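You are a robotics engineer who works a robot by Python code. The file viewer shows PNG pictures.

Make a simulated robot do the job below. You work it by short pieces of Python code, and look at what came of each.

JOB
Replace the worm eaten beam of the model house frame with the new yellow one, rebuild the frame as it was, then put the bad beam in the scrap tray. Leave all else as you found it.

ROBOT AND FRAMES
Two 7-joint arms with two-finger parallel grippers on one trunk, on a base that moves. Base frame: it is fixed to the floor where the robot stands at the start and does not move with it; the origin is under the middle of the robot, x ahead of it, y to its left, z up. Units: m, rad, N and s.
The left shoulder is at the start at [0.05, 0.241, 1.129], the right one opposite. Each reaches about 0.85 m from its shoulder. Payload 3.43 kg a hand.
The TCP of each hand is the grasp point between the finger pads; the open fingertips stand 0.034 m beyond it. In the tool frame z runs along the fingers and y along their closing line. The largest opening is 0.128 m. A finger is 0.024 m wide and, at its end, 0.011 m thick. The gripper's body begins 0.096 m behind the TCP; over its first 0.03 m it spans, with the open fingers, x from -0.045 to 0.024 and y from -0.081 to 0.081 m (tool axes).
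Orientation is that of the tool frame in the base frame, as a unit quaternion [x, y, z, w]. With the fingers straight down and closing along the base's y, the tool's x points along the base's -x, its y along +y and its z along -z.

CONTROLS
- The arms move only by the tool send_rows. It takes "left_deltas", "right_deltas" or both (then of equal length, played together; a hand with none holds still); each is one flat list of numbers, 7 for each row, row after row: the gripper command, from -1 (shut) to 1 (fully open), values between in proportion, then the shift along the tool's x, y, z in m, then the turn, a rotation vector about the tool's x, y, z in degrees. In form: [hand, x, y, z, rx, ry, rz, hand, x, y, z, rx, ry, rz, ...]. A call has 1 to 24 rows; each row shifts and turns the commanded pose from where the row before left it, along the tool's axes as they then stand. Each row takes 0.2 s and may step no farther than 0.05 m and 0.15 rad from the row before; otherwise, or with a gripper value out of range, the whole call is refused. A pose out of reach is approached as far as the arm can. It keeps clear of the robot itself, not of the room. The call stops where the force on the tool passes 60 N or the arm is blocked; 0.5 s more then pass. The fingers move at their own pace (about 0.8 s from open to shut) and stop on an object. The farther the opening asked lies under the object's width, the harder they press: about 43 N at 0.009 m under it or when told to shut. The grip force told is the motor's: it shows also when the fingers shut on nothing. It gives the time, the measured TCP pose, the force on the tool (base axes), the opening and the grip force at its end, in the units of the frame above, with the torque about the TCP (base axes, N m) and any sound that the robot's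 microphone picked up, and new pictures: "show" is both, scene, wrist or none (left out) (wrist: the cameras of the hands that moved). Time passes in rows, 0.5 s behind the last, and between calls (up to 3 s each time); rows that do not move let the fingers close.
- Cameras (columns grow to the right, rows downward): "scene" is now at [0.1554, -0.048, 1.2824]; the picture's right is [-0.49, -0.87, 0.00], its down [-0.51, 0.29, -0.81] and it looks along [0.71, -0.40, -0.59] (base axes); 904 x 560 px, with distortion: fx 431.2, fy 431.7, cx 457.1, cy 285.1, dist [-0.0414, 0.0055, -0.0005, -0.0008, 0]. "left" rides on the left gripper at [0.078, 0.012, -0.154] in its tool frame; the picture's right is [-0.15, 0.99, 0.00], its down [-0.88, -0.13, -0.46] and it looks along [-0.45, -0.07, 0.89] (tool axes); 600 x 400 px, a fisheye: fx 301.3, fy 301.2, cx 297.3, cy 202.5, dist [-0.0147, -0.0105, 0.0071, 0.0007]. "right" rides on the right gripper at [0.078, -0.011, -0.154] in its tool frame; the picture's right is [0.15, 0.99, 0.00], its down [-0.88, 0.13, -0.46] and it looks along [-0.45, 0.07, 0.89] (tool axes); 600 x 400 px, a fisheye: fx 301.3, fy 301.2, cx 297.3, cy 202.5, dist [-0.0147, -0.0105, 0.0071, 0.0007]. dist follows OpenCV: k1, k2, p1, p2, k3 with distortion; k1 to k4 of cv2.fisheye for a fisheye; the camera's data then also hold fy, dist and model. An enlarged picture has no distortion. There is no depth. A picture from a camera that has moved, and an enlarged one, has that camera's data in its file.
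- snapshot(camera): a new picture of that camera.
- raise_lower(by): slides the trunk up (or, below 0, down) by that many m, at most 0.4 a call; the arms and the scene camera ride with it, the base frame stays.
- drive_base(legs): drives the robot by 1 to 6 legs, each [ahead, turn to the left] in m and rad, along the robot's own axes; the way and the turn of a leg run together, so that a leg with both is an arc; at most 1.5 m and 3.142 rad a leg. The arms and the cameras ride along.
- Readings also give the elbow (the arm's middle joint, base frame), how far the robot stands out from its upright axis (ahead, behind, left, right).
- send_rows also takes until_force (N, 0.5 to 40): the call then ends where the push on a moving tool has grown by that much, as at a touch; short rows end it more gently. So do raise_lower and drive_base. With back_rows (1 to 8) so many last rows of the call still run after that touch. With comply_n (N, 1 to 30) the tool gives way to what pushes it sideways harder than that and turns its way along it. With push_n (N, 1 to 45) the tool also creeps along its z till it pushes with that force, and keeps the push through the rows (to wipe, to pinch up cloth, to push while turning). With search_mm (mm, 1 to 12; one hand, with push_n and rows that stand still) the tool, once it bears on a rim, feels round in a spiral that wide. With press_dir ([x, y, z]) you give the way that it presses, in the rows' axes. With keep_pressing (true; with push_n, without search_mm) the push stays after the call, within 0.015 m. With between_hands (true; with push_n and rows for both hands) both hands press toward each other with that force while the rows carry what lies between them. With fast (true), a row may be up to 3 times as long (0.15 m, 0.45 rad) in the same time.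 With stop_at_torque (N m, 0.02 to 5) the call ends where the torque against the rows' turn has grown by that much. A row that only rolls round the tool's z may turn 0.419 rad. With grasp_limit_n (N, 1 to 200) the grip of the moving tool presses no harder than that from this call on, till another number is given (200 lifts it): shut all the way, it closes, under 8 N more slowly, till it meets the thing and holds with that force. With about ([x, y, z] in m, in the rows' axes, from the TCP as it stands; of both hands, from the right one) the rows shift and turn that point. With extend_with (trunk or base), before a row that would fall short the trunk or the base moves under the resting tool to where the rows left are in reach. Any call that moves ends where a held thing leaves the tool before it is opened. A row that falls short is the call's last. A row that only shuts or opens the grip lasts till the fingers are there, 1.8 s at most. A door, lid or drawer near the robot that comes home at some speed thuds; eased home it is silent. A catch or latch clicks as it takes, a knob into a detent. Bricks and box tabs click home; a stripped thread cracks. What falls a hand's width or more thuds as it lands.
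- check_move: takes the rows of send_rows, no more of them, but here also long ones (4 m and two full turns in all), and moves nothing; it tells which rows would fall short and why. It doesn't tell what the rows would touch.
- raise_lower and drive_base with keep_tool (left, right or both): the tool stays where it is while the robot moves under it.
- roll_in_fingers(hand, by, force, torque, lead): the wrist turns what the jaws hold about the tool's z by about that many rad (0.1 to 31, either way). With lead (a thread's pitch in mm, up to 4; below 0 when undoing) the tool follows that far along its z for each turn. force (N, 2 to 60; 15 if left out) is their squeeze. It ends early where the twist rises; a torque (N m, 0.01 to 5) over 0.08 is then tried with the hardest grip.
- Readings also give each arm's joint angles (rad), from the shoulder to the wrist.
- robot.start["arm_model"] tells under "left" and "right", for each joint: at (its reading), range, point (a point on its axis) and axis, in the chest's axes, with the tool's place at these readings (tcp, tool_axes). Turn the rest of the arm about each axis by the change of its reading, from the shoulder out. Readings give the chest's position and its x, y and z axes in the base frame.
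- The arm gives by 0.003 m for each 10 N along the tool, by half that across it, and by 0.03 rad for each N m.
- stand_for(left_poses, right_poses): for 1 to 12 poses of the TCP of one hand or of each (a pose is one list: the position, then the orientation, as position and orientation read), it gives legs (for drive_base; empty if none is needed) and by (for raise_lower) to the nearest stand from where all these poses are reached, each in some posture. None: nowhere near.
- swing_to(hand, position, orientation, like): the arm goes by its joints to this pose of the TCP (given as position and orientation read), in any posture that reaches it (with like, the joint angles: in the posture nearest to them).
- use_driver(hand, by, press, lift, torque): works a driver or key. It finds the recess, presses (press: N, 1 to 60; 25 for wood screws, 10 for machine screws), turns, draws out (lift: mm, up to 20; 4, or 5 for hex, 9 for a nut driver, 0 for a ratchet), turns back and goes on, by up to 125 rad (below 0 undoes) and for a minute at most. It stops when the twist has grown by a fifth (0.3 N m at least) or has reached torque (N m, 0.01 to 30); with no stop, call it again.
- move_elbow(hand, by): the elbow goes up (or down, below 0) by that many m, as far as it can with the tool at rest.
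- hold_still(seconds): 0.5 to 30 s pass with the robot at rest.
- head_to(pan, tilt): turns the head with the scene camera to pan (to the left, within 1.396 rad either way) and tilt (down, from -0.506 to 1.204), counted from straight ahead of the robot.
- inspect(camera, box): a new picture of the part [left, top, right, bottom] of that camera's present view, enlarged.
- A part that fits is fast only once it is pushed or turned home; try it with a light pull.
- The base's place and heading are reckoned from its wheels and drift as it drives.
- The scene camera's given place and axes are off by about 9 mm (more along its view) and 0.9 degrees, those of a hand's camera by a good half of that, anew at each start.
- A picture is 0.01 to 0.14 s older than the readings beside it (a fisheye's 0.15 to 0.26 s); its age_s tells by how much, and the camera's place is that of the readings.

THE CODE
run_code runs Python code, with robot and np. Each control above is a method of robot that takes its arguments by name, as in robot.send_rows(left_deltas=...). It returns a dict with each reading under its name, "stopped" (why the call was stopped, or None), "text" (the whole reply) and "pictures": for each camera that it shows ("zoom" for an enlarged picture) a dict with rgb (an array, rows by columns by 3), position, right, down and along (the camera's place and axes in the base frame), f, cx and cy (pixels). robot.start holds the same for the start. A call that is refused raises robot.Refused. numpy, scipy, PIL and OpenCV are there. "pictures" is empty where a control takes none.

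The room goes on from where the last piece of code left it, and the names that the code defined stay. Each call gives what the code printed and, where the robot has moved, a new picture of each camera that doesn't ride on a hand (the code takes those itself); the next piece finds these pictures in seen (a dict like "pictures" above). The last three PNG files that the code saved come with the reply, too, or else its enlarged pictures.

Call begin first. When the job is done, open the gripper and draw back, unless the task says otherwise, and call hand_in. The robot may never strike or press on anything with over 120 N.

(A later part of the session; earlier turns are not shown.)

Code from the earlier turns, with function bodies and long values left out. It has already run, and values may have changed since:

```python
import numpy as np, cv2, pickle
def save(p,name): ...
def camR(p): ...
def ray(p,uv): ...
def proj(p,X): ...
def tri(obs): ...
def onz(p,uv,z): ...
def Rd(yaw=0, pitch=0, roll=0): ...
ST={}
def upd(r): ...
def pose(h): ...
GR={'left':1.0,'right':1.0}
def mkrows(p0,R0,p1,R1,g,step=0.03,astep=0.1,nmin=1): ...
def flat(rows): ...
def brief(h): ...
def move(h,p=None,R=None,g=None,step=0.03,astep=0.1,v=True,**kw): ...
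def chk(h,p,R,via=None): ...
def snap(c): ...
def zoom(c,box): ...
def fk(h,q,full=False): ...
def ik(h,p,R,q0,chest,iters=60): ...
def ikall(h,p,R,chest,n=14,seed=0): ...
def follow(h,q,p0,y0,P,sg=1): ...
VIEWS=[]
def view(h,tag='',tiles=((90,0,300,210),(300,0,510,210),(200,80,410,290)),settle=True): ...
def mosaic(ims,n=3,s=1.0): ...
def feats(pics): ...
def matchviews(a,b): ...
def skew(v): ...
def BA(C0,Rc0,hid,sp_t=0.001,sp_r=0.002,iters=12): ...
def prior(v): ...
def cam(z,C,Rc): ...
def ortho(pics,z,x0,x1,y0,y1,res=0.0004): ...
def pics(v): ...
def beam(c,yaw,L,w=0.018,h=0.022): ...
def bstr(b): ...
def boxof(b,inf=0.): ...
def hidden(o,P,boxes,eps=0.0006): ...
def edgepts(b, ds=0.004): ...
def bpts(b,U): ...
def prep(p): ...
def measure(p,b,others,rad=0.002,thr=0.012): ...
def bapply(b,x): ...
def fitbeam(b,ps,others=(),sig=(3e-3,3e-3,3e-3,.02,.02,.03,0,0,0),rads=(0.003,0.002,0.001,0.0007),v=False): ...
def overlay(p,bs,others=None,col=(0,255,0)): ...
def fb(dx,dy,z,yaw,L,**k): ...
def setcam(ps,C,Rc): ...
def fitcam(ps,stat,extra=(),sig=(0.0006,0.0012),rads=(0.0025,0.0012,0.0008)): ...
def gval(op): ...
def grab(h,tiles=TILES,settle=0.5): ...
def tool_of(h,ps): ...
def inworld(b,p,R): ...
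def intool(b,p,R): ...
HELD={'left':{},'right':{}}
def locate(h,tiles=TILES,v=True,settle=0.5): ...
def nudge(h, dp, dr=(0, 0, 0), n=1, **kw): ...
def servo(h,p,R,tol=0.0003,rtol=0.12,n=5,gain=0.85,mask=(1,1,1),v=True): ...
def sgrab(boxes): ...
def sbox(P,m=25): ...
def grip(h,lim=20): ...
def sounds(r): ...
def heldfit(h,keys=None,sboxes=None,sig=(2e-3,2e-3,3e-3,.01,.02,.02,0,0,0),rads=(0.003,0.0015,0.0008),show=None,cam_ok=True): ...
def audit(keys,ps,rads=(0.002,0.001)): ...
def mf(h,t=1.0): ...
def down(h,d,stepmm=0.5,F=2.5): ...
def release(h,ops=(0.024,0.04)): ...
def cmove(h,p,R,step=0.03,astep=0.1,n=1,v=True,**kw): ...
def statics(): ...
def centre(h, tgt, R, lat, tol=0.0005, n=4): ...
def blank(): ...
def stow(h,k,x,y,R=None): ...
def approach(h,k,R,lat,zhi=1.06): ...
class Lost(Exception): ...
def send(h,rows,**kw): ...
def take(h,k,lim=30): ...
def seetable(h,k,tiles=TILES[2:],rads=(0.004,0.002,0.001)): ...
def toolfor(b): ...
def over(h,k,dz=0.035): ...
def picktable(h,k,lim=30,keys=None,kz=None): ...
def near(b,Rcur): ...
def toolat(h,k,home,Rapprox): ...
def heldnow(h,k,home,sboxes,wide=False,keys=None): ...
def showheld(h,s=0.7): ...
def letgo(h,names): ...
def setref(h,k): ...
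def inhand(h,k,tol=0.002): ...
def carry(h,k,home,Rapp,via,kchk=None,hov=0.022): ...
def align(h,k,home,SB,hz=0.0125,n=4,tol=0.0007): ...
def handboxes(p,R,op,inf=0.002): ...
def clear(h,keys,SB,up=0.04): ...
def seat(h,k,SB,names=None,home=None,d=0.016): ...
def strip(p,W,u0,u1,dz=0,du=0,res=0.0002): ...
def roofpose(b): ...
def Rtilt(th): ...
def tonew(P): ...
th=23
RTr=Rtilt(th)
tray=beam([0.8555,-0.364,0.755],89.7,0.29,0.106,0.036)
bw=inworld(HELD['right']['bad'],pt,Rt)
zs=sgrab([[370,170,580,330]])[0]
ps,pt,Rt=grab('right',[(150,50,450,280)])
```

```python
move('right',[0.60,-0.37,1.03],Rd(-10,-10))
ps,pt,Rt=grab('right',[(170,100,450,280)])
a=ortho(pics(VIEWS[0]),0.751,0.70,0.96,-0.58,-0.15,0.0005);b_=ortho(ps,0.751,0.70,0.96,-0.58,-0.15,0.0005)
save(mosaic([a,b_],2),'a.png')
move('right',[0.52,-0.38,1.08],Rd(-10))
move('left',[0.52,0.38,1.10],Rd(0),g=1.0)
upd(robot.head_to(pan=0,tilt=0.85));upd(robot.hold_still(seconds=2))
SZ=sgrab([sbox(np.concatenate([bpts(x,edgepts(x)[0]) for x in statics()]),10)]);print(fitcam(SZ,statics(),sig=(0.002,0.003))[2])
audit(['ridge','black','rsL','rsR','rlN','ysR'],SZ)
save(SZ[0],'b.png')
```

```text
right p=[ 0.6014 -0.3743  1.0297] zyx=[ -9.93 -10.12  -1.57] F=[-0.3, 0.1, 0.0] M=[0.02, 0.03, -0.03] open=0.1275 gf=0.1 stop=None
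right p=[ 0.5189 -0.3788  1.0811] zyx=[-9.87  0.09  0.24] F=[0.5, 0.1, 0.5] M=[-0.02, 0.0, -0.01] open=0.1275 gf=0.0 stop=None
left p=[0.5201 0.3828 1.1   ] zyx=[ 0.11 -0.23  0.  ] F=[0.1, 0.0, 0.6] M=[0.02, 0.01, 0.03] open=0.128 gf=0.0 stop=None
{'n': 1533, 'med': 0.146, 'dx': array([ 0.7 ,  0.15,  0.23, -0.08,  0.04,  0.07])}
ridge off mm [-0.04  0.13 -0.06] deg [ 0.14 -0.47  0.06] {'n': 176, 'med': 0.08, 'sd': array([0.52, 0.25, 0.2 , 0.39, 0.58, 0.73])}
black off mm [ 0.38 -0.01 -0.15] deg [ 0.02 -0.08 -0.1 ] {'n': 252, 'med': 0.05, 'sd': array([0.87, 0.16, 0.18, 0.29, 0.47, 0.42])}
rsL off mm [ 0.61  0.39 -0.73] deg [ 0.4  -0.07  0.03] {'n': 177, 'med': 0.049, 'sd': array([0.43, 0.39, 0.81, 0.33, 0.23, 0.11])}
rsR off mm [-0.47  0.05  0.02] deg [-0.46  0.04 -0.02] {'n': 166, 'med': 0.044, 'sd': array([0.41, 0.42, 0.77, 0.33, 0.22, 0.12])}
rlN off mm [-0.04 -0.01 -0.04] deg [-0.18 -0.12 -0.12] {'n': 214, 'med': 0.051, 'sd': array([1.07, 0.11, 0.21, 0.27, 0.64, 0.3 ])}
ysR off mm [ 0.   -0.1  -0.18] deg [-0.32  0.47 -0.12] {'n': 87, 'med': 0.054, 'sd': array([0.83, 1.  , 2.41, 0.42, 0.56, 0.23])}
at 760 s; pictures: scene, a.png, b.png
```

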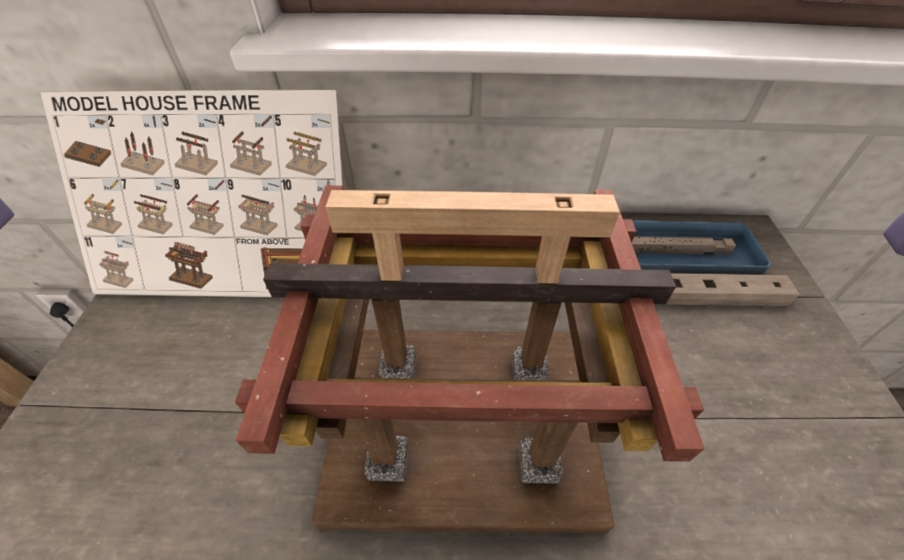

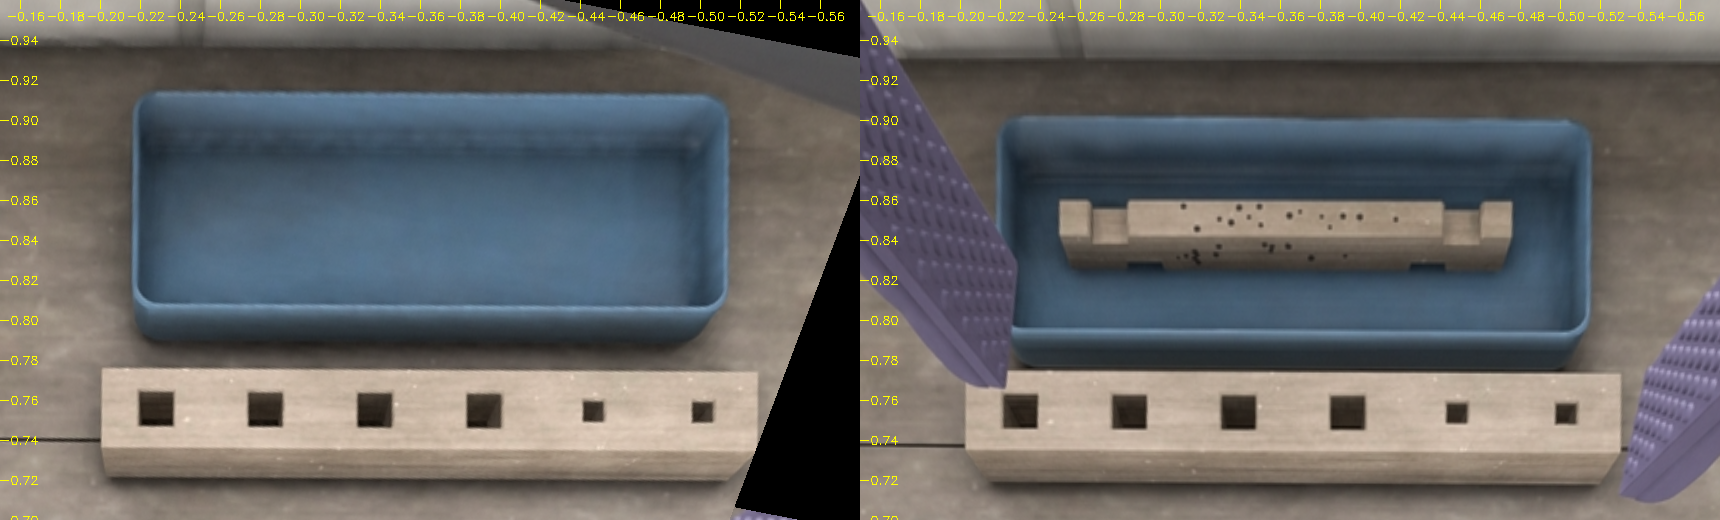

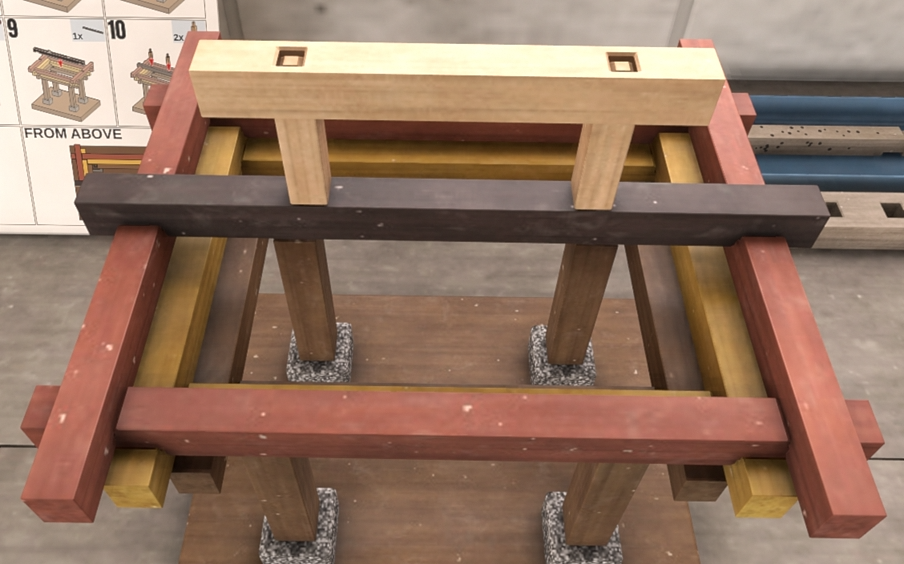

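Request:
hand_in()

```text
Handed in.
```

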